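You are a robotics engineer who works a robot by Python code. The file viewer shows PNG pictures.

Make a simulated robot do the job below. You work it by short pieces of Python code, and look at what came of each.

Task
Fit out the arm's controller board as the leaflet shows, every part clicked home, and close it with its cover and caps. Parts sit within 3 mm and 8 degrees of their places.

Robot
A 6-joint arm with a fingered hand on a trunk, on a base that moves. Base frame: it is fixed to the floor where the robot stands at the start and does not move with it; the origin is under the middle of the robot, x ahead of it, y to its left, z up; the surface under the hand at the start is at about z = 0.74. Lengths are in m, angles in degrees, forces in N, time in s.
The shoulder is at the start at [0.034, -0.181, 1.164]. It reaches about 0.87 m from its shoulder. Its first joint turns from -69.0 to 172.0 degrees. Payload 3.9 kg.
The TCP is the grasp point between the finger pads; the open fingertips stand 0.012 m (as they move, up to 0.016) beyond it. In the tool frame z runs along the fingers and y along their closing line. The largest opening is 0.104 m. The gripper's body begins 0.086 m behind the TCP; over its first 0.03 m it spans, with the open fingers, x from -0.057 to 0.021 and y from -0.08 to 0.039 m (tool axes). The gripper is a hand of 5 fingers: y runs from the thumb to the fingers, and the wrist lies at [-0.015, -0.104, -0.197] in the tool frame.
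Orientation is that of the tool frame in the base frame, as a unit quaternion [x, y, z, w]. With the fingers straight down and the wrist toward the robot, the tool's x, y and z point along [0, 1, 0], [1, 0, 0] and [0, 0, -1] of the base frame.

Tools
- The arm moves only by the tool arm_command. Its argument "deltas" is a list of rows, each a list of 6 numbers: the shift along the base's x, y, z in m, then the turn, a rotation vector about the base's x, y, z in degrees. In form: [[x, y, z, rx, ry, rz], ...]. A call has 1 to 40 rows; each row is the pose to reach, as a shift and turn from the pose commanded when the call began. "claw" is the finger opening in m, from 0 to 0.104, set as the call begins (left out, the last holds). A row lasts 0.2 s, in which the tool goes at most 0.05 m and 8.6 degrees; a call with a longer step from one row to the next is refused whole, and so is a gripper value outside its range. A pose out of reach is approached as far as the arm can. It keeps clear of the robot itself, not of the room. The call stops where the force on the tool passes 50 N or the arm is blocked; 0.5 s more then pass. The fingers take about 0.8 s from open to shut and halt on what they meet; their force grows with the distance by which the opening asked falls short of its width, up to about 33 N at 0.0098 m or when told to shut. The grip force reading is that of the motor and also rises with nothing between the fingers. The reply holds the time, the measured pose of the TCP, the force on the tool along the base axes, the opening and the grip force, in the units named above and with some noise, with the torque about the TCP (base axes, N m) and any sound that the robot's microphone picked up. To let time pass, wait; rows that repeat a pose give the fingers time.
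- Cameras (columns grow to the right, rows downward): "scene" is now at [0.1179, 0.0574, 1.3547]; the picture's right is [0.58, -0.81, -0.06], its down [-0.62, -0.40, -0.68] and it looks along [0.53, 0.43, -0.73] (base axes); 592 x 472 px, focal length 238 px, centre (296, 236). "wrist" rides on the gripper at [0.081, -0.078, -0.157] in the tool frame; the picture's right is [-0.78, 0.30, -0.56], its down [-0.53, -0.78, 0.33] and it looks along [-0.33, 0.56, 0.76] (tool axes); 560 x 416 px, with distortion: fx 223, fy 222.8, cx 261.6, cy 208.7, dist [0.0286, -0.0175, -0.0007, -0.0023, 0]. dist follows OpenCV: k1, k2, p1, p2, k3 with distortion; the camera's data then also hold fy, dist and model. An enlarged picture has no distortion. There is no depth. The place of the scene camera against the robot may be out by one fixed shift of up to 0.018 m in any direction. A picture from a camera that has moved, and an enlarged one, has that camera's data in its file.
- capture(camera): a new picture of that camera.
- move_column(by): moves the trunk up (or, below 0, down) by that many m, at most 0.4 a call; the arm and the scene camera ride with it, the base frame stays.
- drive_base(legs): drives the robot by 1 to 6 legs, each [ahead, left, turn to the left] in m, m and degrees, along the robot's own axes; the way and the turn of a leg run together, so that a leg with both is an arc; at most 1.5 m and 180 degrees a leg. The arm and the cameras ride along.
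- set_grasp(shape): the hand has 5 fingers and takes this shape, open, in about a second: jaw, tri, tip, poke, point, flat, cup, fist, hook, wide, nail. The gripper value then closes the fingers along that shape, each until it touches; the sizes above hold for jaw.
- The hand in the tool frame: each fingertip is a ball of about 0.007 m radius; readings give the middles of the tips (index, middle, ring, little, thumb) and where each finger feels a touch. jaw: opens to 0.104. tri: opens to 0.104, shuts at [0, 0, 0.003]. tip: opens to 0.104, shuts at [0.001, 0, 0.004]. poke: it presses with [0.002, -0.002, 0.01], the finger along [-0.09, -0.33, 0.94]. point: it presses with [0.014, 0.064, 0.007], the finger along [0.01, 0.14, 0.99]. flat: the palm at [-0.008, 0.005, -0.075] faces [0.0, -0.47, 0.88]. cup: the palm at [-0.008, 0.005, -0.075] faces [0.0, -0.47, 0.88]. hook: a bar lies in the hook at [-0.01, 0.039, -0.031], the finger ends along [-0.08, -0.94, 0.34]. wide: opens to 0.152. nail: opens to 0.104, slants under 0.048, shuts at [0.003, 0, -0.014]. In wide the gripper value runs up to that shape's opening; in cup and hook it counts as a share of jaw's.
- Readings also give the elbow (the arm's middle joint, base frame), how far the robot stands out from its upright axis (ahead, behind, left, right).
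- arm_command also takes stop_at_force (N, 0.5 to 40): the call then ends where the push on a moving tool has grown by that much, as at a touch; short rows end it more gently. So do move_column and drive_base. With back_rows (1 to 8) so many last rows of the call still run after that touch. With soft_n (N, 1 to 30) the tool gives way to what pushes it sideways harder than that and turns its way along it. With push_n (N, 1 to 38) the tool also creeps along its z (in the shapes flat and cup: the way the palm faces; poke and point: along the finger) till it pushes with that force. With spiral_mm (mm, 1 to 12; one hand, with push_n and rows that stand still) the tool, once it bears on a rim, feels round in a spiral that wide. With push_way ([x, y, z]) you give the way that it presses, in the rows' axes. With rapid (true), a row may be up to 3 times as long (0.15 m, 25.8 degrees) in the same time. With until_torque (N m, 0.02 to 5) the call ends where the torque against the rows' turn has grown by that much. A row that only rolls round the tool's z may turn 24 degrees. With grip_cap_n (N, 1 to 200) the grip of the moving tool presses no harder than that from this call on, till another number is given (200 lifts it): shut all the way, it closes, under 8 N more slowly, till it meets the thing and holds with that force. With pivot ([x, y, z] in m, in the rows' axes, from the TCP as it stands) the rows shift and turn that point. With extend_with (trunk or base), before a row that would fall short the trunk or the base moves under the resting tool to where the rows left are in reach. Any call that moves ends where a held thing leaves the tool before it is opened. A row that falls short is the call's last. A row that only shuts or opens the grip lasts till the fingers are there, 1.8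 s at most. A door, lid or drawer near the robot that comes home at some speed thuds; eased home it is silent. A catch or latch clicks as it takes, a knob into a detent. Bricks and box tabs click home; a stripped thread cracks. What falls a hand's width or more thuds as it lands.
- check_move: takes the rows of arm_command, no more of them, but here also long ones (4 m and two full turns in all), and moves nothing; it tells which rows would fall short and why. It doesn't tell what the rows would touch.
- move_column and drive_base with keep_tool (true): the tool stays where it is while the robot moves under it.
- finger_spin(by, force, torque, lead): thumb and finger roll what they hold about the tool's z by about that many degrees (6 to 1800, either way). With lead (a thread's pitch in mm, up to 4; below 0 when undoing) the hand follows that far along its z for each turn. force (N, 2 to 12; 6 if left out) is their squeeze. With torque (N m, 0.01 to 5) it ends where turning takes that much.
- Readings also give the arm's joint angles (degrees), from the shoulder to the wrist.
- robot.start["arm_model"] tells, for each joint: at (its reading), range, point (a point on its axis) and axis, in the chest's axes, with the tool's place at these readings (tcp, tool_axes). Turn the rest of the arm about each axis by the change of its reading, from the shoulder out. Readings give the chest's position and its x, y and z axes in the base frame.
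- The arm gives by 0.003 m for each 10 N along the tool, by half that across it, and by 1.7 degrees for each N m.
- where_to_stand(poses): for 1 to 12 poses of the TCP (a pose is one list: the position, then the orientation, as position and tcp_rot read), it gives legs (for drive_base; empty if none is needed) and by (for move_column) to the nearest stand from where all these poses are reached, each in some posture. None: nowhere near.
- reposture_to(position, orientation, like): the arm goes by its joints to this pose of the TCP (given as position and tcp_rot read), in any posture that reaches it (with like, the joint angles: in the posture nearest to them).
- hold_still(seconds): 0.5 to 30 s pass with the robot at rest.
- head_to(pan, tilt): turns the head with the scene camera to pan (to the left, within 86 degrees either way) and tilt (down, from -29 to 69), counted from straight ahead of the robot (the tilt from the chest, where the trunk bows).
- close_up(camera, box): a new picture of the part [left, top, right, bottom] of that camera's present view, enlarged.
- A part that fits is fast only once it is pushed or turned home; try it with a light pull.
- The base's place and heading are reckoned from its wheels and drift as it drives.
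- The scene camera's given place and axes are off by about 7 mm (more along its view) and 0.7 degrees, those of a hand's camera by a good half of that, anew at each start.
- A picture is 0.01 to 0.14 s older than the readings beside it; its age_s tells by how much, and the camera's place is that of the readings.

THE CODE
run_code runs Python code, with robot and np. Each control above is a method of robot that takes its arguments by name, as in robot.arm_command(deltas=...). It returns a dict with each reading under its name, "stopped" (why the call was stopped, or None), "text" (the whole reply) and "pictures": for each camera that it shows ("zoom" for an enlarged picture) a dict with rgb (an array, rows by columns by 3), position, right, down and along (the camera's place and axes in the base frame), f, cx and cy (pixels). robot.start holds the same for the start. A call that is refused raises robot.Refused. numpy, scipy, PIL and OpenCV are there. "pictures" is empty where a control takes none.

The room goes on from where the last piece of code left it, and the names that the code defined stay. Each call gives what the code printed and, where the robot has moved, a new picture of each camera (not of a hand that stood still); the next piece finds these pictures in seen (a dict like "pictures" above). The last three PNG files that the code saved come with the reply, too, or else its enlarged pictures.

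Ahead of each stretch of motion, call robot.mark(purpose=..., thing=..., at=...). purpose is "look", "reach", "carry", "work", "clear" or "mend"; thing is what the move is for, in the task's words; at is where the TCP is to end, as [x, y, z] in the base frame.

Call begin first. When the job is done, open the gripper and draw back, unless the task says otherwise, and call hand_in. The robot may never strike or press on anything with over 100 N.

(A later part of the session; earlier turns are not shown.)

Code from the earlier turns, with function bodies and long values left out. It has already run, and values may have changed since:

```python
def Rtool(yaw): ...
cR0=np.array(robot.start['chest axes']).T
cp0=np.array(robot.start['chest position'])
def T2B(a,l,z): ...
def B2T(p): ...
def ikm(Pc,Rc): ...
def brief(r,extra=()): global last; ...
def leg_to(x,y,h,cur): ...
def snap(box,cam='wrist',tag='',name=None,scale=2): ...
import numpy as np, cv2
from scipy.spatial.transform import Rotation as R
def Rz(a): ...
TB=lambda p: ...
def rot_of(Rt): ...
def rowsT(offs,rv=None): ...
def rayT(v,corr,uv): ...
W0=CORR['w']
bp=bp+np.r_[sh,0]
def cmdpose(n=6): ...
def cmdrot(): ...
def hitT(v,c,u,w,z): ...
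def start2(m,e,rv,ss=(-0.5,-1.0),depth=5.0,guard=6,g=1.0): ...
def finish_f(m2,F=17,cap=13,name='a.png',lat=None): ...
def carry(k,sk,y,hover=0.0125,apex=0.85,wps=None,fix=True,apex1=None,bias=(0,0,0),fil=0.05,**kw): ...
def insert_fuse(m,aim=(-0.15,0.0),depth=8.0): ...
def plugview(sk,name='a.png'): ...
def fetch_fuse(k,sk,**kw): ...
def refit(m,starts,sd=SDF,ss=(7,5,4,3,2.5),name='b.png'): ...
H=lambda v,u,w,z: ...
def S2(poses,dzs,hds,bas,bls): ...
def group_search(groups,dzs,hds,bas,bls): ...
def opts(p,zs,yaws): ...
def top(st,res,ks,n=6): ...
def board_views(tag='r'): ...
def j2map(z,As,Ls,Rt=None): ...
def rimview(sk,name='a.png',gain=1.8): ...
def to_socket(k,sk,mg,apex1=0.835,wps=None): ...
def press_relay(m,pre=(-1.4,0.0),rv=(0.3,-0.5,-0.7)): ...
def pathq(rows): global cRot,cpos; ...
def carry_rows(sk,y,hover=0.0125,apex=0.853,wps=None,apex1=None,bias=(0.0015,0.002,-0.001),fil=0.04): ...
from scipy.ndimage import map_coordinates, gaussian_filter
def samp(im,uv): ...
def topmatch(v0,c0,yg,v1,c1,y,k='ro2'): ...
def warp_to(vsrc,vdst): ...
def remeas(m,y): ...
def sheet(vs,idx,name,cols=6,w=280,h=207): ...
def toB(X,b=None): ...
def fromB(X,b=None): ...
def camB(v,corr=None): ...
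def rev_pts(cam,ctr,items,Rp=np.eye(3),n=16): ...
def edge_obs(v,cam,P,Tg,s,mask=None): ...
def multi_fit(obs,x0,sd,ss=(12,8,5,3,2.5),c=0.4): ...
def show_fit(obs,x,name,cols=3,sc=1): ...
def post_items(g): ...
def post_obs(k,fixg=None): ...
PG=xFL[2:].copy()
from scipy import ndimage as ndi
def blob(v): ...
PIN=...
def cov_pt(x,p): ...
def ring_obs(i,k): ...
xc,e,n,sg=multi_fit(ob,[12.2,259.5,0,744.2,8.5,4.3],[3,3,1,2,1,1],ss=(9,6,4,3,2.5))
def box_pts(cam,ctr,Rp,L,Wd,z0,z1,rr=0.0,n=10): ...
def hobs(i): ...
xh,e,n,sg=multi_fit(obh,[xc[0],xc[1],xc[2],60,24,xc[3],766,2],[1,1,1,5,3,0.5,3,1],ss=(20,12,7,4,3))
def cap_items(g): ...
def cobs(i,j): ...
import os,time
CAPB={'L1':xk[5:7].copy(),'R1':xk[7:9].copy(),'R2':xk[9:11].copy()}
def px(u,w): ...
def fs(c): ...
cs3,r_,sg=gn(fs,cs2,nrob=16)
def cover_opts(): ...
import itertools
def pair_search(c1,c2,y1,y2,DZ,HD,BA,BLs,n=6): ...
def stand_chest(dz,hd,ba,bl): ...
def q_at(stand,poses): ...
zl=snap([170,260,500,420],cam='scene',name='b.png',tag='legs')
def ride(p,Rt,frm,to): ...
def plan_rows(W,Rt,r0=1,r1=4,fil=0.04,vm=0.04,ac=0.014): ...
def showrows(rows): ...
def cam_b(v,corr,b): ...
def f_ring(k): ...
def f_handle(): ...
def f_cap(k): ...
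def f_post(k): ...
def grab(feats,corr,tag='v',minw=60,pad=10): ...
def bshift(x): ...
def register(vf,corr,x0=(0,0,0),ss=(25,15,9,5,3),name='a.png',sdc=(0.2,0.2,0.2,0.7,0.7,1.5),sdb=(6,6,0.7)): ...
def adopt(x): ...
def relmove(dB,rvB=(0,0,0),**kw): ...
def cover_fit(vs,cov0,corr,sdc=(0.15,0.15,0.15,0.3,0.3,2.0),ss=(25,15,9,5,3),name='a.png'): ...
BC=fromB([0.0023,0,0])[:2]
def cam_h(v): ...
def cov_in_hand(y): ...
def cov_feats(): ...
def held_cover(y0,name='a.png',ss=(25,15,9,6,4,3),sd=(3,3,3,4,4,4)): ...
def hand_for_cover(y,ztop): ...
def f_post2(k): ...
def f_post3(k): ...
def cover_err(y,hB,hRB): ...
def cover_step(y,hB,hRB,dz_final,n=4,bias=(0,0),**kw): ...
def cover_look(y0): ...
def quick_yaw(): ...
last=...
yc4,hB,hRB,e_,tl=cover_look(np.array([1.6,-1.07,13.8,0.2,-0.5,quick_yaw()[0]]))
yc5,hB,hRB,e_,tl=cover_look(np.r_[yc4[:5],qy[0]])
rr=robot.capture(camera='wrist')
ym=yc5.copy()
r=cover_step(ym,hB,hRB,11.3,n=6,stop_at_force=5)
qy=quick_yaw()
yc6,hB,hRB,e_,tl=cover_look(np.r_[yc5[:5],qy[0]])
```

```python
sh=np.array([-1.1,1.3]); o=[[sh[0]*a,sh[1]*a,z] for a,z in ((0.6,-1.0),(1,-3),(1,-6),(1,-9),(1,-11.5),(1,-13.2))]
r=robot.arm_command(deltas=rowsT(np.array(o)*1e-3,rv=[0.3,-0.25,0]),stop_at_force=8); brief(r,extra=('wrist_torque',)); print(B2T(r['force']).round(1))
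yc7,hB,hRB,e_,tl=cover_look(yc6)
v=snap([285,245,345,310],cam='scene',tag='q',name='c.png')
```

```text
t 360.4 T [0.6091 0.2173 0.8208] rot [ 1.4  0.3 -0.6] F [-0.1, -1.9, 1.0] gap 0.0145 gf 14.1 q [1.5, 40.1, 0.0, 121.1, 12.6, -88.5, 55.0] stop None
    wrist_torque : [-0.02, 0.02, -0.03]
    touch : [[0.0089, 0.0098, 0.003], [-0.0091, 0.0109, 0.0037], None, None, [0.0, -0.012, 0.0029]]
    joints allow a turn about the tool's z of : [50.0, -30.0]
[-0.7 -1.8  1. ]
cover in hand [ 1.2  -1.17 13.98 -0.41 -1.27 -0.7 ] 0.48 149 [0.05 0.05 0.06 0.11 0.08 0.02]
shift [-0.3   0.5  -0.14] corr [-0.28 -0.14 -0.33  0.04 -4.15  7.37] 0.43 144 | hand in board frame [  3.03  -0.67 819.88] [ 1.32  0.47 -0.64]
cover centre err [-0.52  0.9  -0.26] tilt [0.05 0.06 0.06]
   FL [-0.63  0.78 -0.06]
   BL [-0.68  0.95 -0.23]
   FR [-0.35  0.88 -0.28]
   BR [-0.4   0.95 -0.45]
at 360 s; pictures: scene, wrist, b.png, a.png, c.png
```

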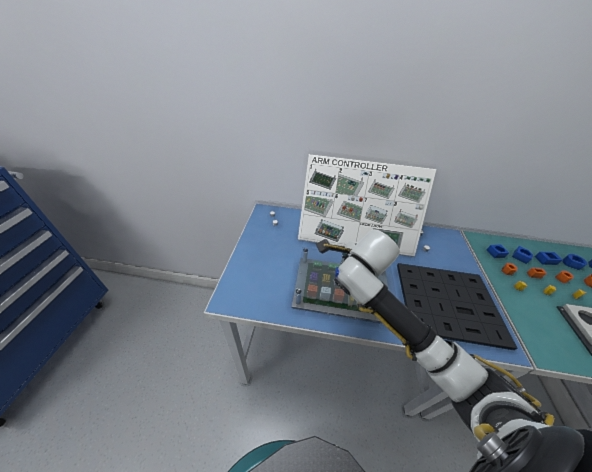

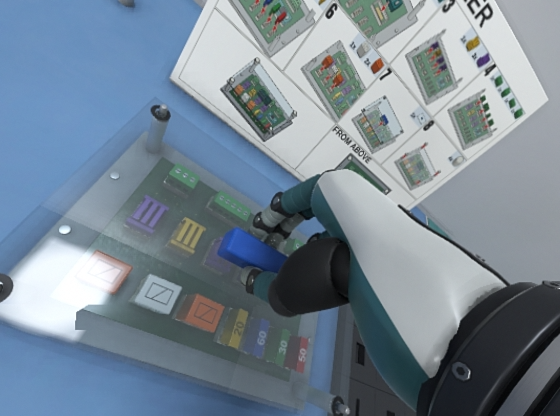

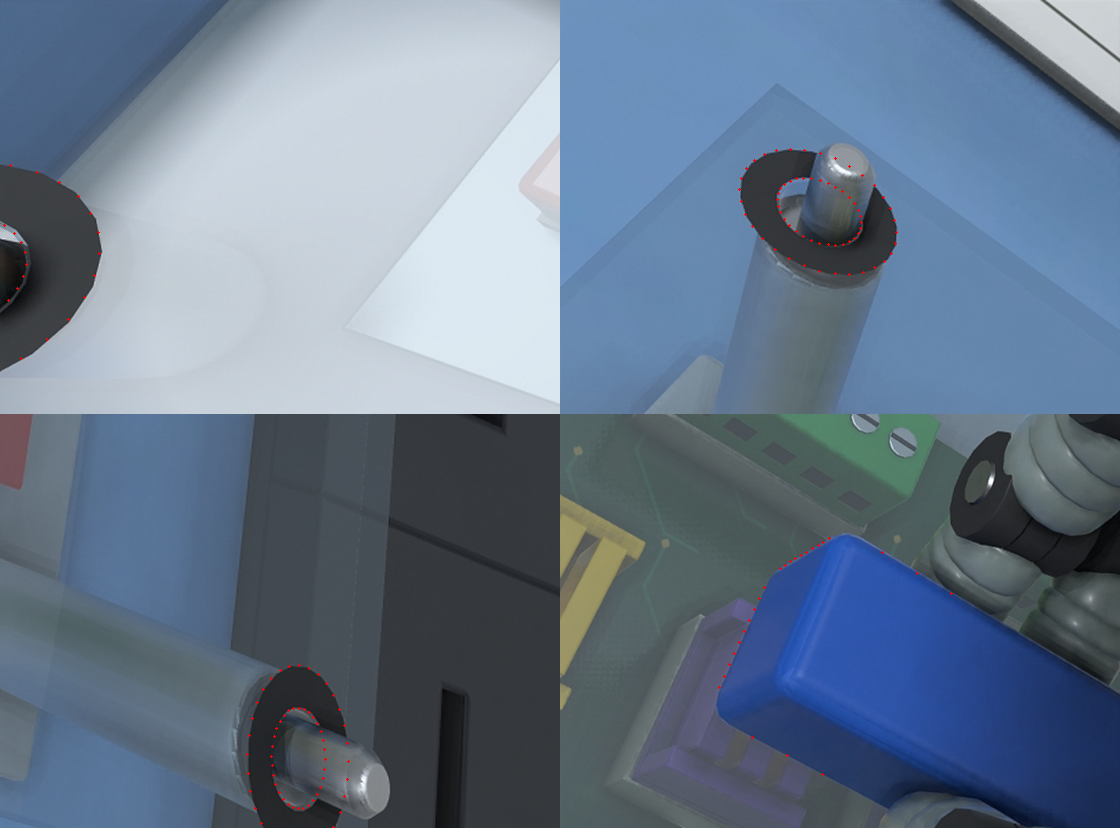

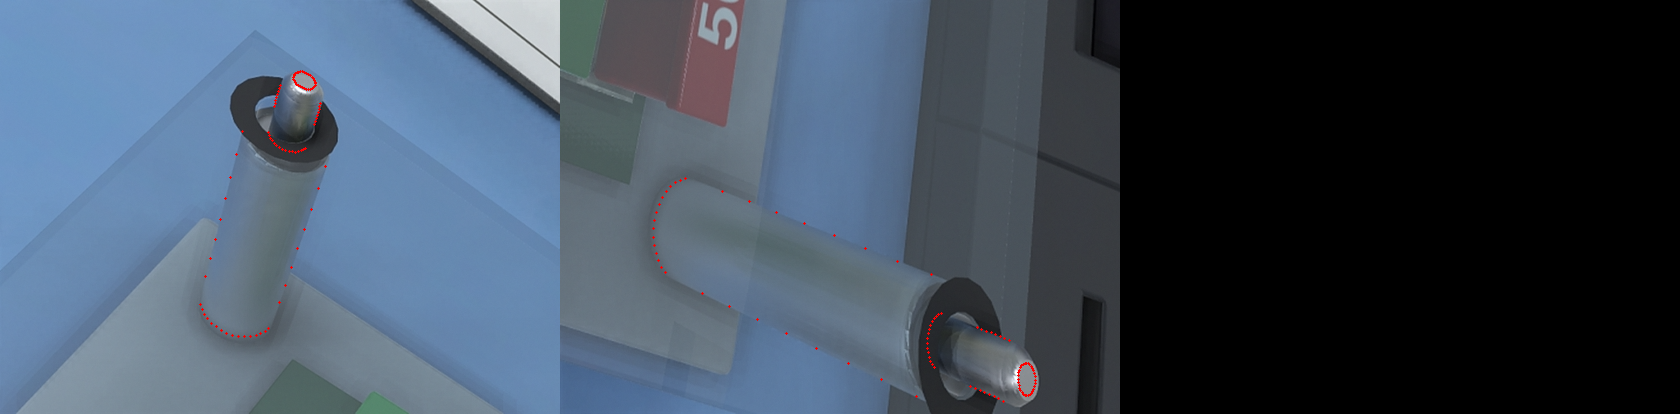

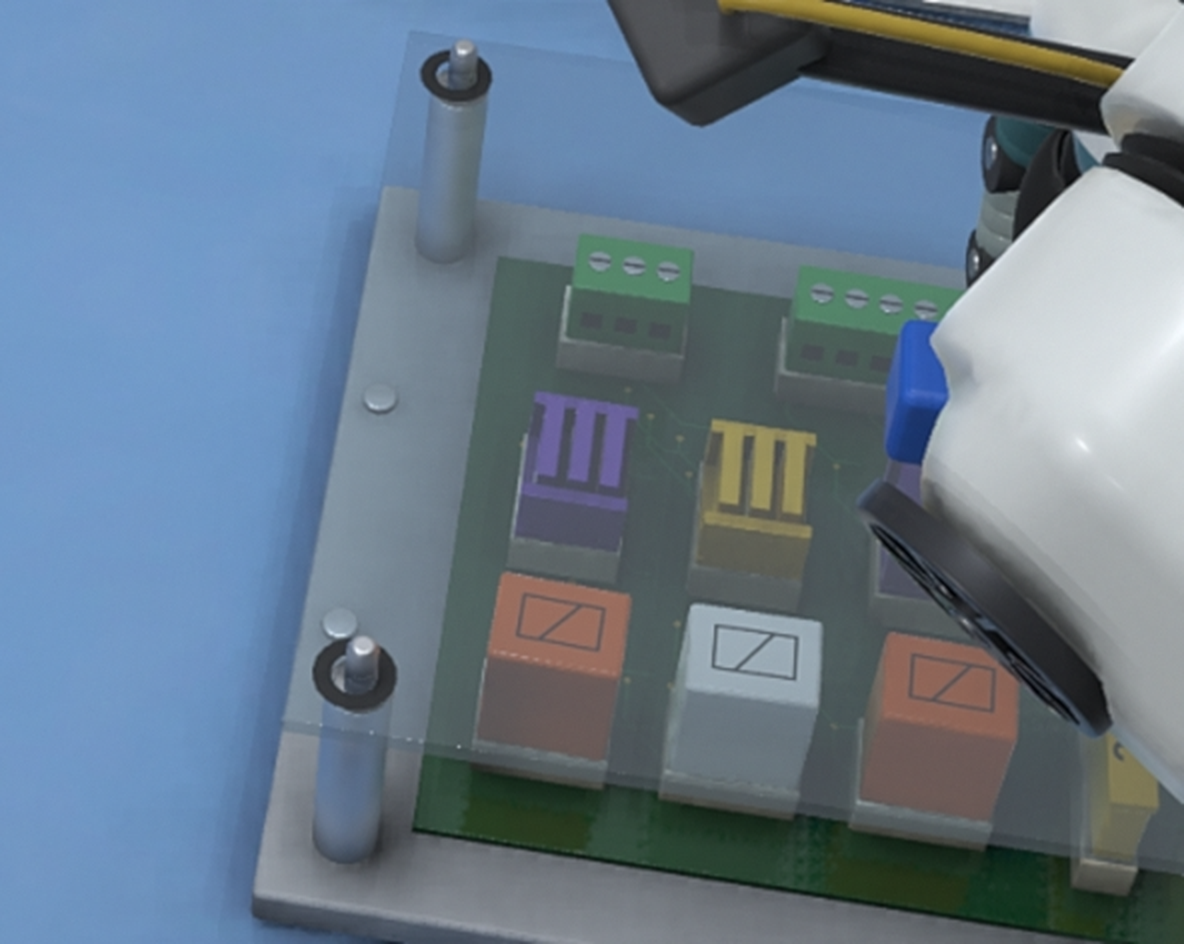

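```python
robot.mark(purpose='clear',thing='the cover',at=[float(x) for x in TB(cmdpose()[0]+[0,0,0.15])])
r=robot.arm_command(deltas=[[0.0]*6],claw=0.034); brief(r); print(r['fingertips'])
yc8,hB,hRB,e_,tl=cover_look(yc7); COV=np.r_[e_[:2]+[2.28,-0.03],-90+tl[2]]; print(COV)
PT_={k:fromB(np.r_[PIN[k]*1e-3,0])[:2] for k in PIN}; CT={k:fromB(np.r_[CAPB[k]*1e-3,0])[:2] for k in CAPB}
for s_ in ((0.15,68,0.16,0.45),(0.15,64,0.16,0.475)):
    print(s_); q_at(s_,[((*CT['L1'],0.7545),Rtool(15)),((*CT['L2'],0.7545),Rtool(15)),((*CT['L2'],0.80),Rtool(15)),((0.77,0.46,0.85),Rtool(0)),((*PT_['BL'],0.85),Rtool(-15)),((*PT_['BL'],0.82),Rtool(-15)),((*PT_['BL'],0.82),Rtool(0)),((*PT_['FL'],0.85),Rtool(-20)),((*PT_['FL'],0.82),Rtool(-20)),((*PT_['FL'],0.82),Rtool(0))])
print('leg',hitT(zl,cs3,222,533,0.0))
```

```text
t 362.6 T [0.6088 0.2174 0.8211] rot [ 1.3  0.4 -0.6] F [0.4, 0.3, 0.0] gap 0.0341 gf 0.1 q [1.5, 40.3, 0.0, 121.2, 12.8, -88.6, 55.1] stop None
    mean force : [0.11, -0.13, 0.07]
    joints allow a turn about the tool's z of : [50.0, -30.0]
[[0.0076, 0.0246, 0.0051], [-0.0086, 0.024, 0.0039], [-0.0247, -0.0068, -0.055], [-0.0364, -0.0082, -0.0626], [0.0, -0.0258, 0.0032]]
cover in hand [ 0.96 -0.98 14.16 -0.53 -1.35 -0.67] 0.47 150 [0.05 0.05 0.06 0.11 0.08 0.02]
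shift [-0.18  0.32 -0.13] corr [-0.27 -0.12 -0.32 -0.01 -4.13  7.54] 0.39 143 | hand in board frame [  2.7   -0.38 820.08] [ 1.34  0.55 -0.63]
cover centre err [-0.68  0.95 -0.25] tilt [-0.01  0.01  0.04]
   FL [-0.75  0.86 -0.25]
   BL [-0.8   0.98 -0.28]
   FR [-0.55  0.96 -0.21]
   BR [-0.6   0.98 -0.24]
[  1.5999   0.9236 -89.956 ]
(0.15, 68, 0.16, 0.45)
   [0.864 0.482 0.754] 15 [ 13.  29.  64.  10. -43.  34.] 31 elbow [0.49 0.32 1.03] wrist [0.77 0.44 0.95]
   [0.916 0.506 0.754] 15 [ 30.  27.  41.  11. -36.  24.] 15 elbow [0.54 0.39 1.06] wrist [0.82 0.46 0.95]
   [0.916 0.506 0.8  ] 15 [ 25.  31.  57.  13. -46.  27.] 26 elbow [0.53 0.36 1.06] wrist [0.82 0.46 1.  ]
   [0.77 0.46 0.85] 0 [ -8.  36. 105.   1. -71.  66.] 31 elbow [0.45 0.22 1.05] wrist [0.67 0.44 1.05]
   [0.686 0.343 0.85 ] -15 [-48.  63. 121.   0. -69. 117.] 12 elbow [0.49 0.1  1.2 ] wrist [0.58 0.36 1.05]
   [0.686 0.343 0.82 ] -15 [-38.  47. 115.  -5. -68. 102.] 23 elbow [0.43 0.11 1.13] wrist [0.58 0.36 1.02]
   [0.686 0.343 0.82 ] 0 [-47.  57. 114.  -7. -54. 104.] 16 elbow [0.46 0.09 1.18] wrist [0.58 0.33 1.02]
   [0.53  0.342 0.85 ] -20 [-48.  14. 133. -30. -75.  89.] 11 elbow [0.23 0.13 1.1 ] wrist [0.43 0.36 1.05]
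   [0.53  0.342 0.82 ] -20 [-46.  12. 127. -31. -71.  90.] 9 elbow [0.23 0.14 1.09] wrist [0.43 0.36 1.02]
   [0.53  0.342 0.82 ] 0 [-54.  21. 127. -30. -56.  85.] 12 elbow [0.26 0.1  1.13] wrist [0.43 0.33 1.02]
(0.15, 64, 0.16, 0.475)
   [0.864 0.482 0.754] 15 [ 15.  28.  63.  11. -42.  29.] 30 elbow [0.48 0.33 1.03] wrist [0.77 0.44 0.95]
   [0.916 0.506 0.754] 15 [ 33.  25.  39.  12. -35.  19.] 13 elbow [0.53 0.4  1.06] wrist [0.82 0.46 0.95]
   [0.916 0.506 0.8  ] 15 [ 28.  28.  55.  13. -46.  22.] 25 elbow [0.53 0.37 1.06] wrist [0.82 0.46 1.  ]
   [0.77 0.46 0.85] 0 [ -6.  34. 104.   1. -70.  60.] 32 elbow [0.43 0.24 1.04] wrist [0.67 0.44 1.05]
   [0.686 0.343 0.85 ] -15 [-44.  60. 120.  -0. -67. 110.] 14 elbow [0.45 0.11 1.18] wrist [0.58 0.36 1.05]
   [0.686 0.343 0.82 ] -15 [-36.  46. 114.  -4. -66.  97.] 24 elbow [0.4  0.12 1.12] wrist [0.58 0.36 1.02]
   [0.686 0.343 0.82 ] 0 [-45.  56. 113.  -6. -51.  98.] 17 elbow [0.43 0.1  1.17] wrist [0.58 0.33 1.02]
   [0.53  0.342 0.85 ] -20 [-49.  18. 133. -28. -73.  89.] 11 elbow [0.23 0.14 1.11] wrist [0.43 0.36 1.05]
   [0.53  0.342 0.82 ] -20 [-47.  15. 126. -29. -69.  89.] 12 elbow [0.22 0.15 1.09] wrist [0.43 0.36 1.02]
   [0.53  0.342 0.82 ] 0 [-55.  26. 126. -28. -53.  86.] 11 elbow [0.25 0.1  1.14] wrist [0.43 0.33 1.02]
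leg [0.4928 0.5544 0.    ]
at 363 s; pictures: scene, wrist, b.png, a.png
```

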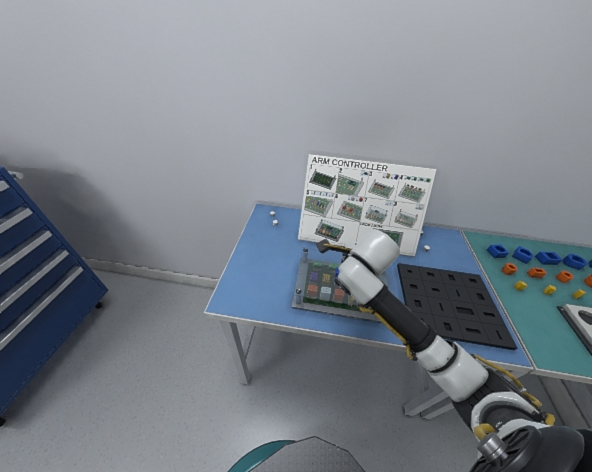

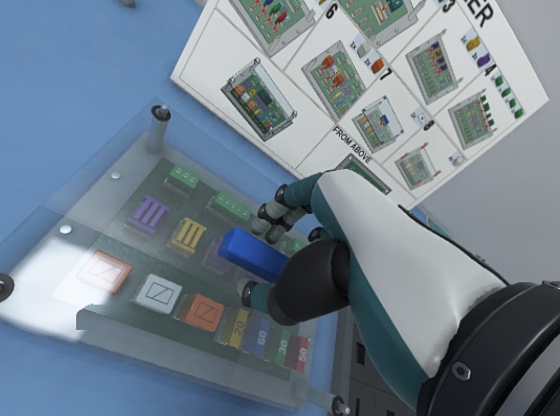

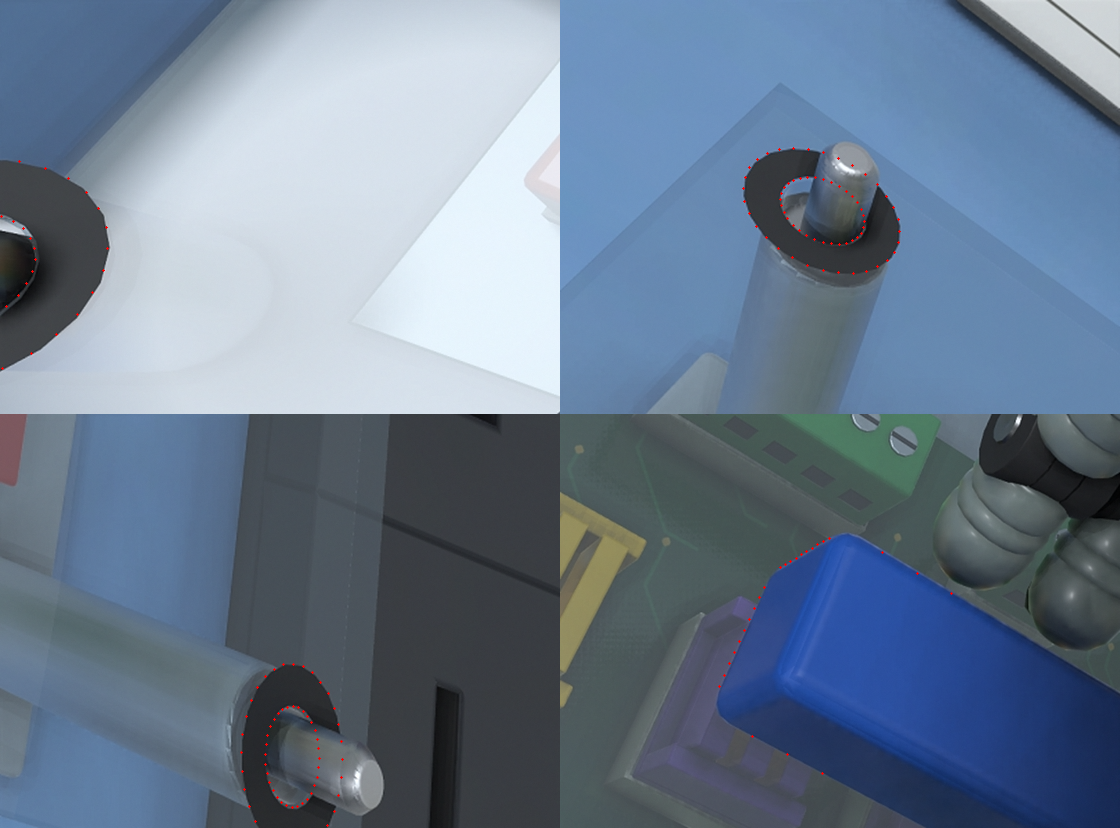

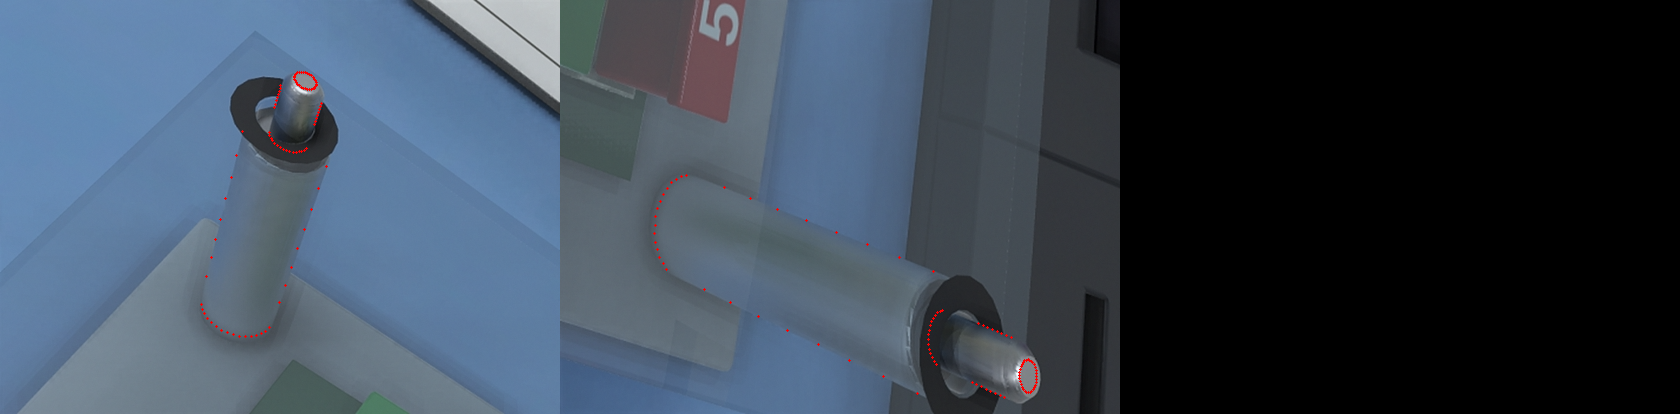

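```python
xc[:4]=COV[0],COV[1],COV[2],806.0; xh[:3]=xc[:3]; xh[5]+=61.9; xh[6]+=61.9
r=robot.move_column(by=0.15); brief(r,extra=('chest position','chest axes','trunk travel left (down, up)','elbow','robot x, y, heading'))
b_=np.array(r['robot x, y, heading']); cpos=np.array(r['chest position']); cRot=np.array(r['chest axes']).T
print(cp0,cR0.round(3)); print(Rz(-b_[2])@(cpos-[b_[0],b_[1],0]),(Rz(-b_[2])@cRot).round(3))
```

```text
t 364.9 T [0.6086 0.2157 0.9674] rot [ 1.3  0.4 -0.6] F [-0.2, -0.3, 0.3] gap 0.0338 gf 0.1 q [2.5, 34.1, 0.0, 115.7, 9.2, -89.0, 49.0] stop None
    elbow : [0.263, 0.1014, 1.0436]
    trunk travel left (down, up) : [-0.421, 0.036]
    robot x, y, heading : [-0.0646, 0.271, 55.2]
    chest position : [-0.0814, 0.2412, 1.3154]
    chest axes : [[0.5686, 0.8226, -0.005], [-0.8226, 0.5687, 0.0033], [0.0056, 0.0022, 1.0]]
[-0.0028 -0.0016  1.1663] [[ 0.996  0.     0.094]
 [ 0.     1.    -0.002]
 [-0.094  0.002  0.996]]
[-0.0341 -0.0032  1.3154] [[ 1.    -0.002  0.005]
 [ 0.003  1.    -0.003]
 [-0.005  0.003  1.   ]]
at 365 s; pictures: scene, wrist
```

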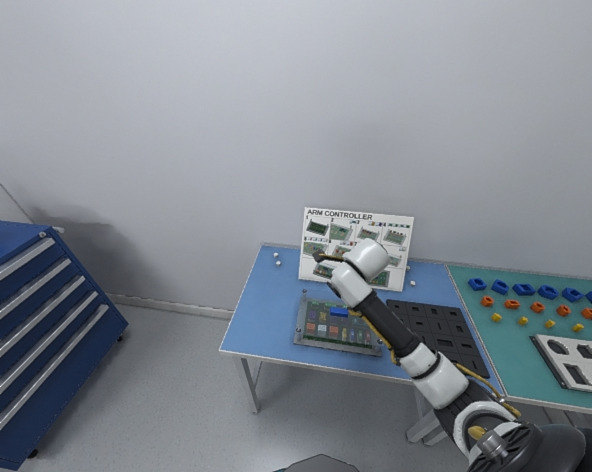

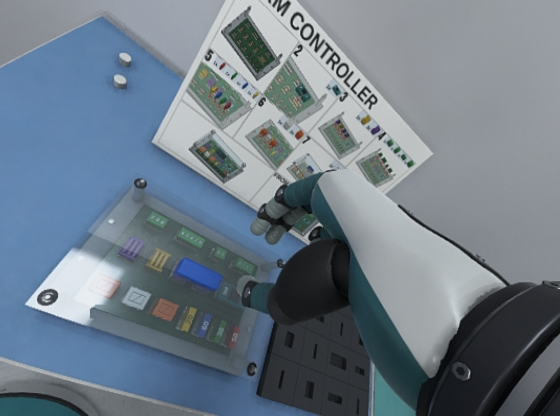

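```python
cp1=Rz(-b_[2])@(cpos-[b_[0],b_[1],0]); cR1=Rz(-b_[2])@cRot
def stand_chest(dz,hd,ba,bl):
    """dz 0.15: raised trunk, 0: start height; between by interpolation"""
    u=dz/0.15; off=cp0*(1-u)+cp1*u; Rm=R.from_rotvec(R.from_matrix(cR0).as_rotvec()*(1-min(u,1))+R.from_matrix(cR1).as_rotvec()*min(u,1)).as_matrix()
    return T2B(ba,bl,0)+Rz(hd)@off,Rz(hd)@Rm
def search(pts,dzs,hds,bas,bls):
    st=list(itertools.product(dzs,hds,bas,bls)); Pc=[];Rc=[]
    for s_ in st:
        cp,cR=stand_chest(*s_)
        for a,l,z,Rt in pts: Pc.append(cR.T@(T2B(a,l,z)-cp)); Rc.append(cR.T@Rt)
    Q,mm=ikm(np.array(Pc),np.array(Rc))
    return np.array(st),mm.reshape(len(st),len(pts)),Q.reshape(len(st),len(pts),6)
g={'L1':opts(CT['L1'],[0.754,0.84],[-15,0,15,30]),'L2':opts(CT['L2'],[0.754,0.82],[-15,0,15,30]),'FL':opts(PT_['FL'],[0.82,0.845],[-45,-30,-15,0,15,30]),'BL':opts(PT_['BL'],[0.82,0.845],[-45,-30,-15,0,15])}
st,res=group_search(g,[0.15],[45,52,60,68,76,85,95],[0.15,0.165,0.18,0.2],np.arange(0.30,0.62,0.03)); top(st,res,['L1','L2','FL','BL'],8)
s=np.min([res[k][0] for k in res],0)
for i in [i for i in np.argsort(-s) if st[i][2]<0.17][:4]: print(st[i].round(3),{k:(int(res[k][0][i]),int(res[k][1][i])) for k in res})
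g={'R1':opts(CT['R1'],[0.754,0.84],[-10,5,20]),'R2':opts(CT['R2'],[0.754,0.82],[20,30]),'FR':opts(PT_['FR'],[0.82,0.845],[0,20,40,60,80,100]),'BR':opts(PT_['BR'],[0.82,0.845],[0,20,40,60,80])}
stR,resR=group_search(g,[0.15],[60,68,76,85,95,105],[0.12,0.14,0.165],np.arange(-0.36,0.04,0.03)); top(stR,resR,['R1','R2','FR','BR'],6)
```

```text
['L1', 'L2', 'FL', 'BL']
   [ 0.15 52.    0.2   0.6 ] {'L1': (29, 15), 'L2': (13, 15), 'FL': (14, -45), 'BL': (26, -45)}
   [ 0.15 60.    0.18  0.57] {'L1': (28, 0), 'L2': (12, 15), 'FL': (12, -45), 'BL': (19, -45)}
   [ 0.15 68.    0.16  0.51] {'L1': (27, 0), 'L2': (11, 15), 'FL': (13, -45), 'BL': (18, -45)}
   [ 0.15 52.    0.2   0.57] {'L1': (28, 15), 'L2': (11, 15), 'FL': (13, -30), 'BL': (27, -30)}
   [ 0.15 60.    0.2   0.54] {'L1': (30, 15), 'L2': (18, 15), 'FL': (10, -30), 'BL': (24, -45)}
   [ 0.15 60.    0.18  0.54] {'L1': (28, 15), 'L2': (10, 15), 'FL': (12, -45), 'BL': (25, -45)}
   [ 0.15 60.    0.2   0.57] {'L1': (29, 0), 'L2': (20, 15), 'FL': (10, -45), 'BL': (19, -45)}
   [ 0.15 68.    0.18  0.51] {'L1': (29, 0), 'L2': (17, 15), 'FL': (10, -45), 'BL': (19, -45)}
[ 0.15  68.     0.165  0.51 ] {'L1': (27, 0), 'L2': (11, 15), 'FL': (13, -45), 'BL': (18, -45)}
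[ 0.15  76.     0.165  0.42 ] {'L1': (27, 15), 'L2': (9, 15), 'FL': (9, 0), 'BL': (22, -30)}
[ 0.15  76.     0.165  0.45 ] {'L1': (26, 0), 'L2': (14, 15), 'FL': (8, -15), 'BL': (19, -45)}
[ 0.15 85.    0.15  0.39] {'L1': (23, 0), 'L2': (8, 15), 'FL': (9, -15), 'BL': (13, -45)}
['R1', 'R2', 'FR', 'BR']
   [ 0.15 85.    0.16 -0.12] {'R1': (16, -10), 'R2': (17, 20), 'FR': (21, 100), 'BR': (30, 60)}
   [ 0.15 85.    0.16 -0.15] {'R1': (21, -10), 'R2': (16, 20), 'FR': (16, 100), 'BR': (29, 80)}
   [ 0.15 76.    0.16 -0.03] {'R1': (16, -10), 'R2': (16, 20), 'FR': (17, 100), 'BR': (28, 60)}
   [ 0.15 76.    0.16 -0.06] {'R1': (21, -10), 'R2': (15, 20), 'FR': (19, 100), 'BR': (28, 80)}
   [ 0.15 95.    0.16 -0.21] {'R1': (15, -10), 'R2': (15, 20), 'FR': (22, 100), 'BR': (28, 60)}
   [ 0.15 95.    0.16 -0.24] {'R1': (19, -10), 'R2': (14, 20), 'FR': (19, 100), 'BR': (30, 60)}
at 365 s; pictures: none, as the robot has not moved
```

```python
g={'L1':opts(CT['L1'],[0.754,0.84],[0,15]),'L2':opts(CT['L2'],[0.754,0.82],[0,10,20]),'FL':opts(PT_['FL'],[0.82,0.842],[-45,-35,-25,-15,-5,10]),'BL':opts(PT_['BL'],[0.82,0.842],[-45,-30,-15])}
st,res=group_search(g,[0.15],[66,69,72,75,78,82],[0.16,0.17,0.18,0.19],np.arange(0.39,0.53,0.015))
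clr=np.hypot(0.473-st[:,2],np.clip(0.534-st[:,3],0,None))-0.284
s=np.min([res['L1'][0],res['L2'][0]-5,res['FL'][0],res['BL'][0]],0)
for i in [i for i in np.argsort(-s) if clr[i]>0.027][:6]: print(st[i].round(3),clr[i].round(3),{k:(int(res[k][0][i]),int(res[k][1][i])) for k in res})
s_=(0.15,73,0.168,0.465)
q_at(s_,[((*CT['L1'],0.7545),Rtool(0)),((*CT['L2'],0.7545),Rtool(10)),((0.77,0.46,0.84),Rtool(-15)),((*PT_['BL'],0.842),Rtool(-30)),((*PT_['BL'],0.82),Rtool(-30)),((0.62,0.42,0.84),Rtool(-25)),((*PT_['FL'],0.842),Rtool(-20)),((*PT_['FL'],0.82),Rtool(-20)),((*PT_['FL'],0.82),Rtool(-10)),((*PT_['FL'],0.82),Rtool(-30))])
cur_=np.array(last['robot x, y, heading']); C1=np.r_[T2B(s_[2],s_[3],0)[:2],s_[1]]
p_,R_=ride(cmdpose()[0],cmdrot(),cur_,C1); print(p_,rot_of(R_),leg_to(*C1,cur_))
```

```text
[ 0.15 75.    0.17  0.45] 0.03 {'L1': (28, 0), 'L2': (15, 20), 'FL': (9, -15), 'BL': (19, -45)}
[ 0.15 82.    0.16  0.42] 0.049 {'L1': (23, 0), 'L2': (15, 20), 'FL': (9, -15), 'BL': (14, -45)}
[ 0.15 78.    0.16  0.45] 0.04 {'L1': (24, 0), 'L2': (14, 20), 'FL': (11, -25), 'BL': (14, -45)}
[ 0.15 75.    0.16  0.48] 0.034 {'L1': (24, 0), 'L2': (14, 20), 'FL': (13, -45), 'BL': (11, -45)}
[ 0.15 78.    0.17  0.42] 0.04 {'L1': (28, 0), 'L2': (15, 20), 'FL': (8, -5), 'BL': (20, -30)}
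[ 0.15  75.     0.17   0.435] 0.035 {'L1': (28, 0), 'L2': (13, 20), 'FL': (9, -5), 'BL': (22, -30)}
   [0.864 0.482 0.754] 0 [  7.  31.  61.  -1. -48.  58.] 29 elbow [0.5  0.33 1.04] wrist [0.76 0.47 0.95]
   [0.916 0.506 0.754] 10 [ 23.  30.  39.   8. -36.  36.] 14 elbow [0.54 0.39 1.06] wrist [0.82 0.47 0.95]
   [0.77 0.46 0.84] -15 [-12.  35. 100.  -2. -79.  82.] 31 elbow [0.46 0.24 1.05] wrist [0.67 0.47 1.04]
   [0.686 0.343 0.842] -30 [-47.  56. 119.   5. -81. 124.] 17 elbow [0.48 0.12 1.17] wrist [0.59 0.38 1.04]
   [0.686 0.343 0.82 ] -30 [-41.  47. 114.   0. -80. 116.] 23 elbow [0.45 0.13 1.13] wrist [0.59 0.38 1.02]
   [0.62 0.42 0.84] -25 [-30.  20. 121. -20. -90.  91.] 17 elbow [0.34 0.2  1.03] wrist [0.52 0.45 1.04]
   [0.53  0.342 0.842] -20 [-55.  16. 131. -29. -76.  97.] 11 elbow [0.26 0.11 1.11] wrist [0.43 0.36 1.04]
   [0.53  0.342 0.82 ] -20 [-53.  14. 126. -30. -73.  97.] 11 elbow [0.26 0.12 1.1 ] wrist [0.43 0.36 1.02]
   [0.53  0.342 0.82 ] -10 [-57.  18. 126. -30. -65.  94.] 9 elbow [0.27 0.1  1.12] wrist [0.42 0.35 1.02]
   [0.53  0.342 0.82 ] -30 [-49.  12. 126. -30. -81. 101.] 9 elbow [0.25 0.14 1.08] wrist [0.43 0.38 1.02]
[0.7501 0.5871 0.9693] [ 1.264   0.6322 17.249 ] [0.24039636952305293, 0.017051770191445444, 17.799999999999997]
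at 365 s; pictures: scene, wrist
```

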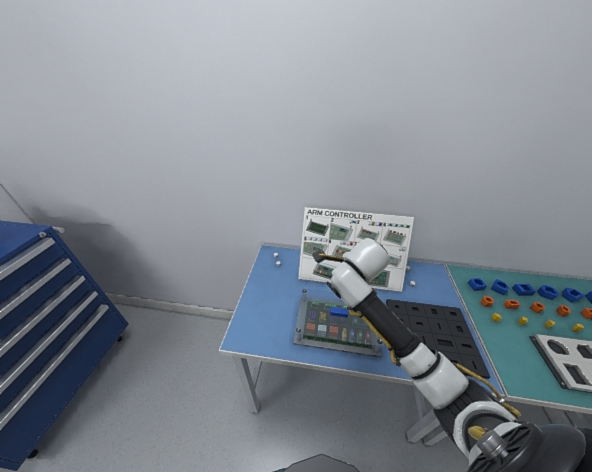

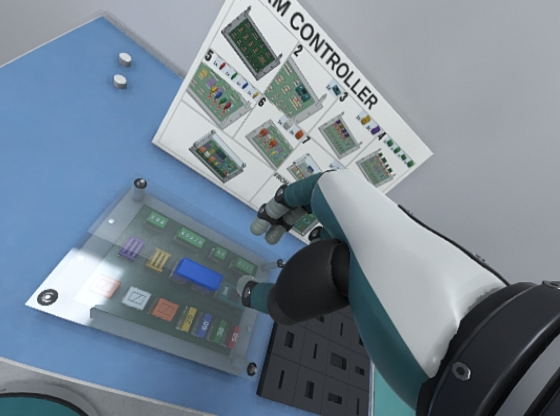

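```python
robot.mark(purpose='reach',thing='the first cap',at=[float(x) for x in TB([*CT['L1'],0.7545])])
r=robot.drive_base(legs=[leg_to(*C1,cur_)]); brief(r,extra=('robot x, y, heading',)); print(C1)
r=robot.head_to(pan=-62,tilt=52); brief(r,extra=('head pan, tilt',))
b_=np.array(r['robot x, y, heading']); print(B2T([b_[0],b_[1],0])); cpos=np.array(r['chest position']); cRot=np.array(r['chest axes']).T
```

```text
t 367.6 T [0.7497 0.5836 0.9686] rot [ 1.2  0.7 17. ] F [0.3, -0.1, -0.2] gap 0.0338 gf 0.0 q [2.5, 34.3, 0.0, 115.8, 9.4, -89.1, 49.1] stop None
    robot x, y, heading : [0.0226, 0.4868, 72.9]
[ 0.0247  0.4938 73.    ]
t 368.9 T [0.7482 0.583  0.9701] rot [ 1.3  0.7 17. ] F [-0.1, 1.1, -0.2] gap 0.0338 gf 0.1 q [2.5, 34.3, 0.0, 115.8, 9.4, -89.1, 49.1] stop None
    head pan, tilt : [-62.0, 51.9]
[0.1639 0.4588 0.    ]
at 369 s; pictures: scene, wrist
```

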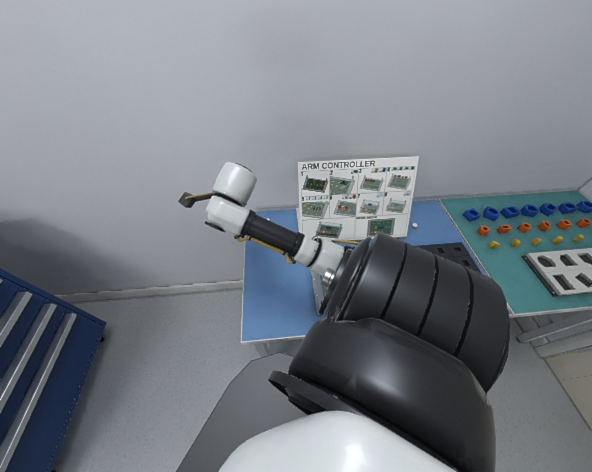

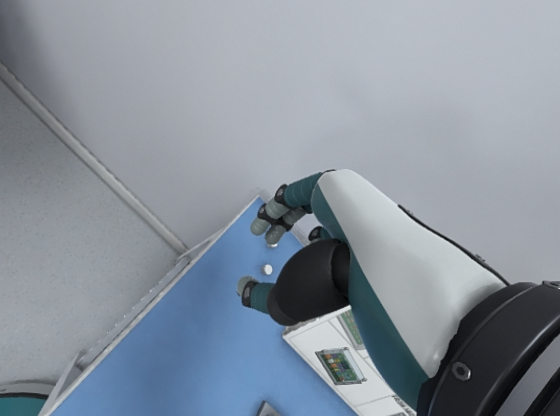

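```python
def cap_blob(v):
    im=gaussian_filter(v['rgb'].astype(float),(1.5,1.5,0)); mk=(im[...,0]>0.82*im[...,2])&(im[...,0]>0.8*np.percentile(im[...,0],99.5))
    lab,n=ndi.label(mk); out=[(int((lab==j).sum()),np.array(ndi.center_of_mass(lab==j)[::-1])) for j in range(1,n+1)]
    return sorted([o for o in out if o[0]>300],key=lambda o:np.linalg.norm(o[1]-[280,207]))
v=snap([240,235,300,280],cam='wrist',tag='c',name='b.png')
for n_,c_ in cap_blob(v): o,d=rayT(v,W0,c_); X=toB(o+d*(0.7543-o[2])/d[2])*1e3; print(n_,c_.round(0),X.round(1),(X[:2]-CAPB['L1']).round(1))
v2=snap([245,380,305,416],cam='wrist',tag='c',name='c.png')
```

```text
5006 [264. 316.] [258.5 261.9 754.3] [-0.3 -3. ]
937 [319.  97.] [307.4 279.9 754.3] [48.6 15.1]
at 369 s; pictures: b.png, c.png
```

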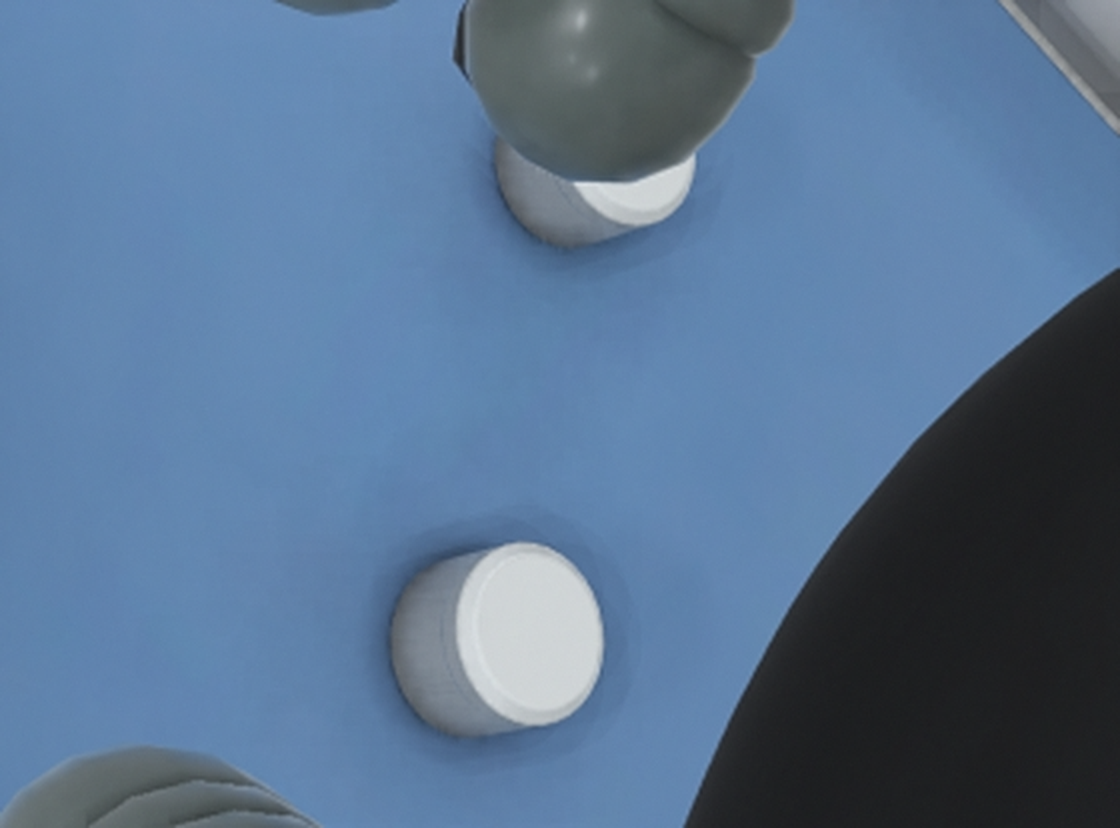

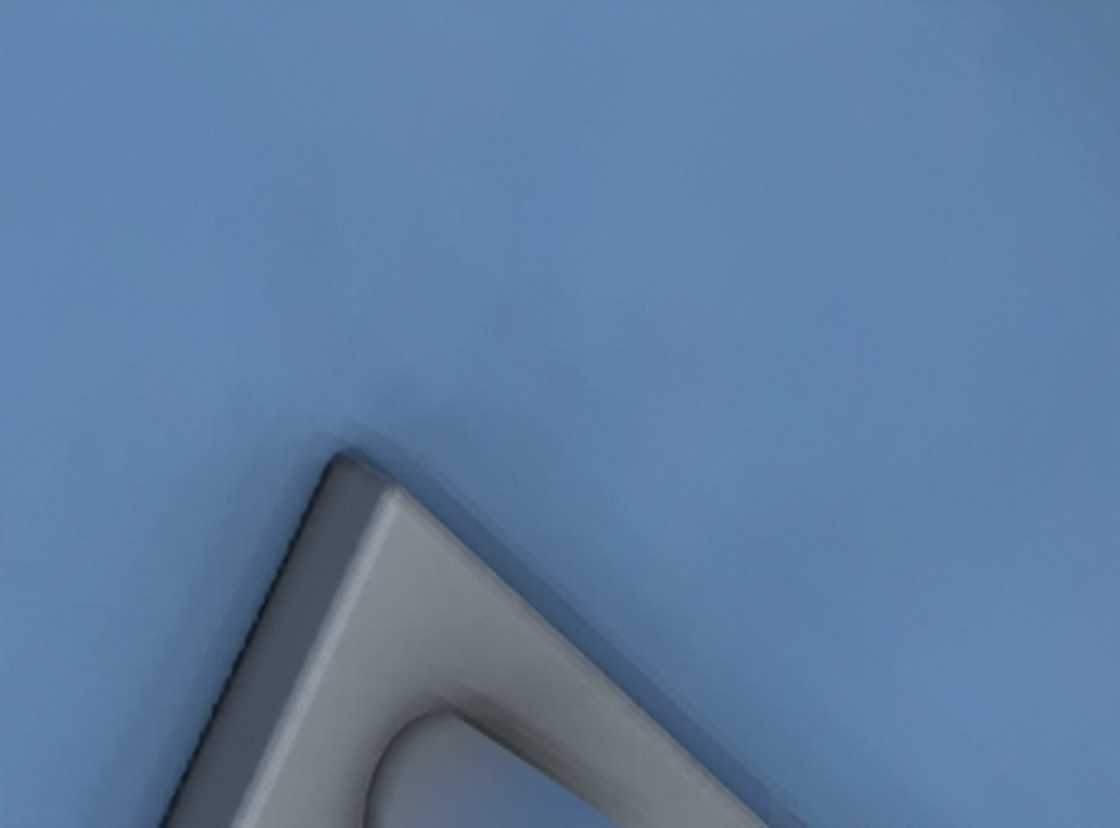

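```python
fb=lambda cam:rev_pts(cam,np.r_[PIN['BL']*1e-3,0],[('circ',PG[0],751.5,'near'),('sil',PG[0],753,760)])
x,hB,hRB=register([(v,f_cap('L1')),(v2,fb)],W0,x0=(-0.3,-3,0),ss=(14,9,6,4,3),name='c.png',sdb=(4,4,0.4)); adopt(x)
CT={k:fromB(np.r_[CAPB[k]*1e-3,0])[:2] for k in CAPB}; PT_={k:fromB(np.r_[PIN[k]*1e-3,0])[:2] for k in PIN}
c_=cmdpose()[0]; off=fromB(hB)-c_; print('hand-cmd',off*1e3)
tg=np.r_[CT['L1'],0.783]
rows=plan_rows([tg+[-0.008,0.006,0.05],tg],Rtool(5),r0=0,r1=2,fil=0.05); showrows(rows)
```

```text
shift [-0.92 -2.   -0.35] corr [-0.22 -0.14 -0.35  0.15 -4.22  6.37] 0.15 66 | hand in board frame [141.87 369.44 968.77] [ 1.23  0.65 17.45]
hand-cmd [-0.75   -0.7589 -0.3604]
[0.7532 0.5804 0.9636] [ 1.3  0.6 17.2]
[0.765  0.5696 0.9487] [ 1.1  0.5 15.7]
[0.7841 0.5519 0.9246] [ 0.9  0.4 13.6]
[0.8052 0.5325 0.8981] [ 0.6  0.3 11.1]
[0.8262 0.513  0.8715] [0.4 0.2 8.6]
[0.8456 0.4952 0.8429] [0.2 0.1 6.5]
[0.8585 0.4839 0.8119] [0. 0. 5.]
[0.8634 0.4799 0.791 ] [0. 0. 5.]
[0.8647 0.4788 0.783 ] [0. 0. 5.]
q min [ -3.  35.  69.   6. -87.  49.] max [  4.  40. 114.  11. -50.  56.] step [2. 2. 9. 2. 6. 2.] margin [28. 30. 29. 28. 28. 29. 30. 31. 32.]
every row is in reach
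at 369 s; pictures: scene, wrist, c.png
```

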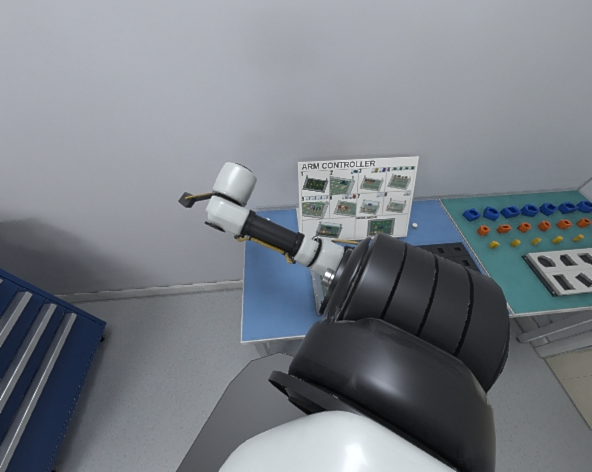

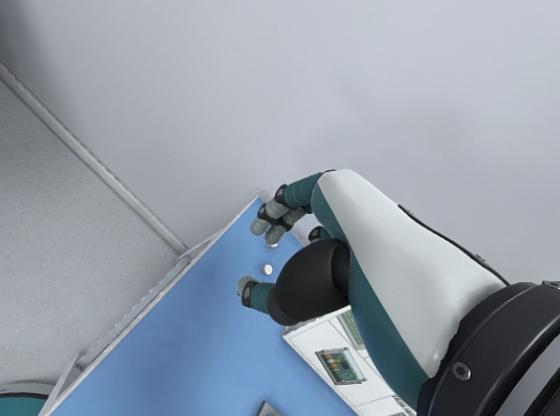

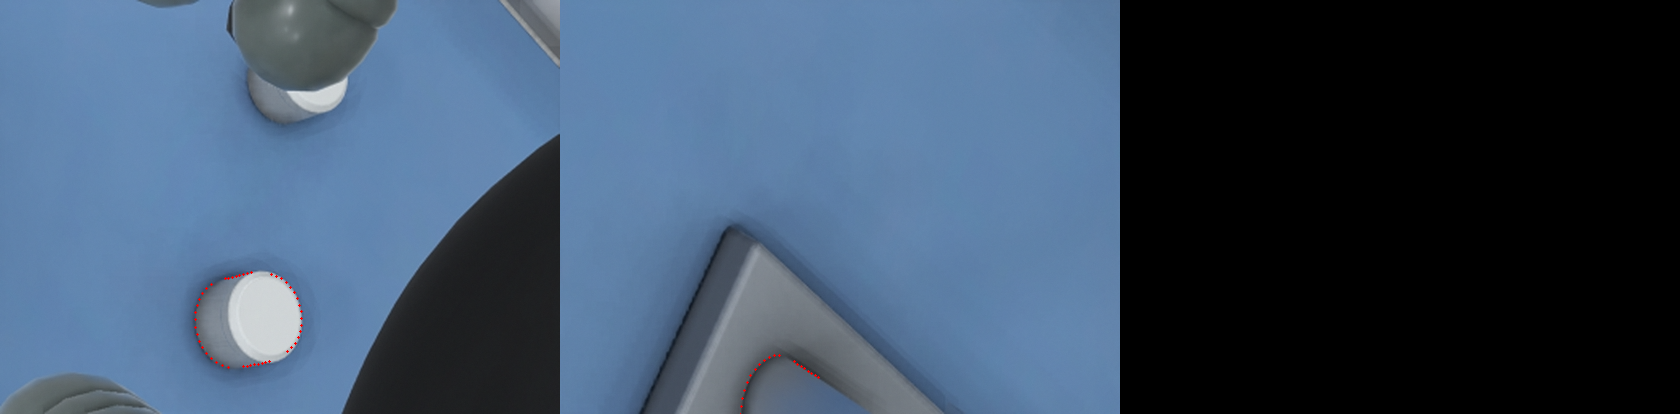

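```python
r=robot.arm_command(deltas=rows); brief(r)
vC=snap([215,215,295,295],cam='wrist',tag='c',name='b.png')
vf=grab({'L1':f_cap('L1'),'L2':f_cap('L2')},W0,pad=14); print([v['nm'] for v,f in vf])
show_fit([(v,(lambda x,v=v:cam_b(v,W0,bp)),(lambda x,cam,f=f:f(cam))) for v,f in [(vC,f_cap('L1'))]+vf],None,'a.png')
```

```text
t 371.1 T [0.864  0.4801 0.7829] rot [0.3 0.  4.9] F [-0.4, 0.2, -0.3] gap 0.0338 gf 0.1 q [2.7, 34.7, 0.0, 70.9, 5.8, -50.8, 53.9] stop None
    joints allow a turn about the tool's z of : [70.0, -80.0]
['L2']
at 371 s; pictures: scene, wrist, b.png, a.png
```

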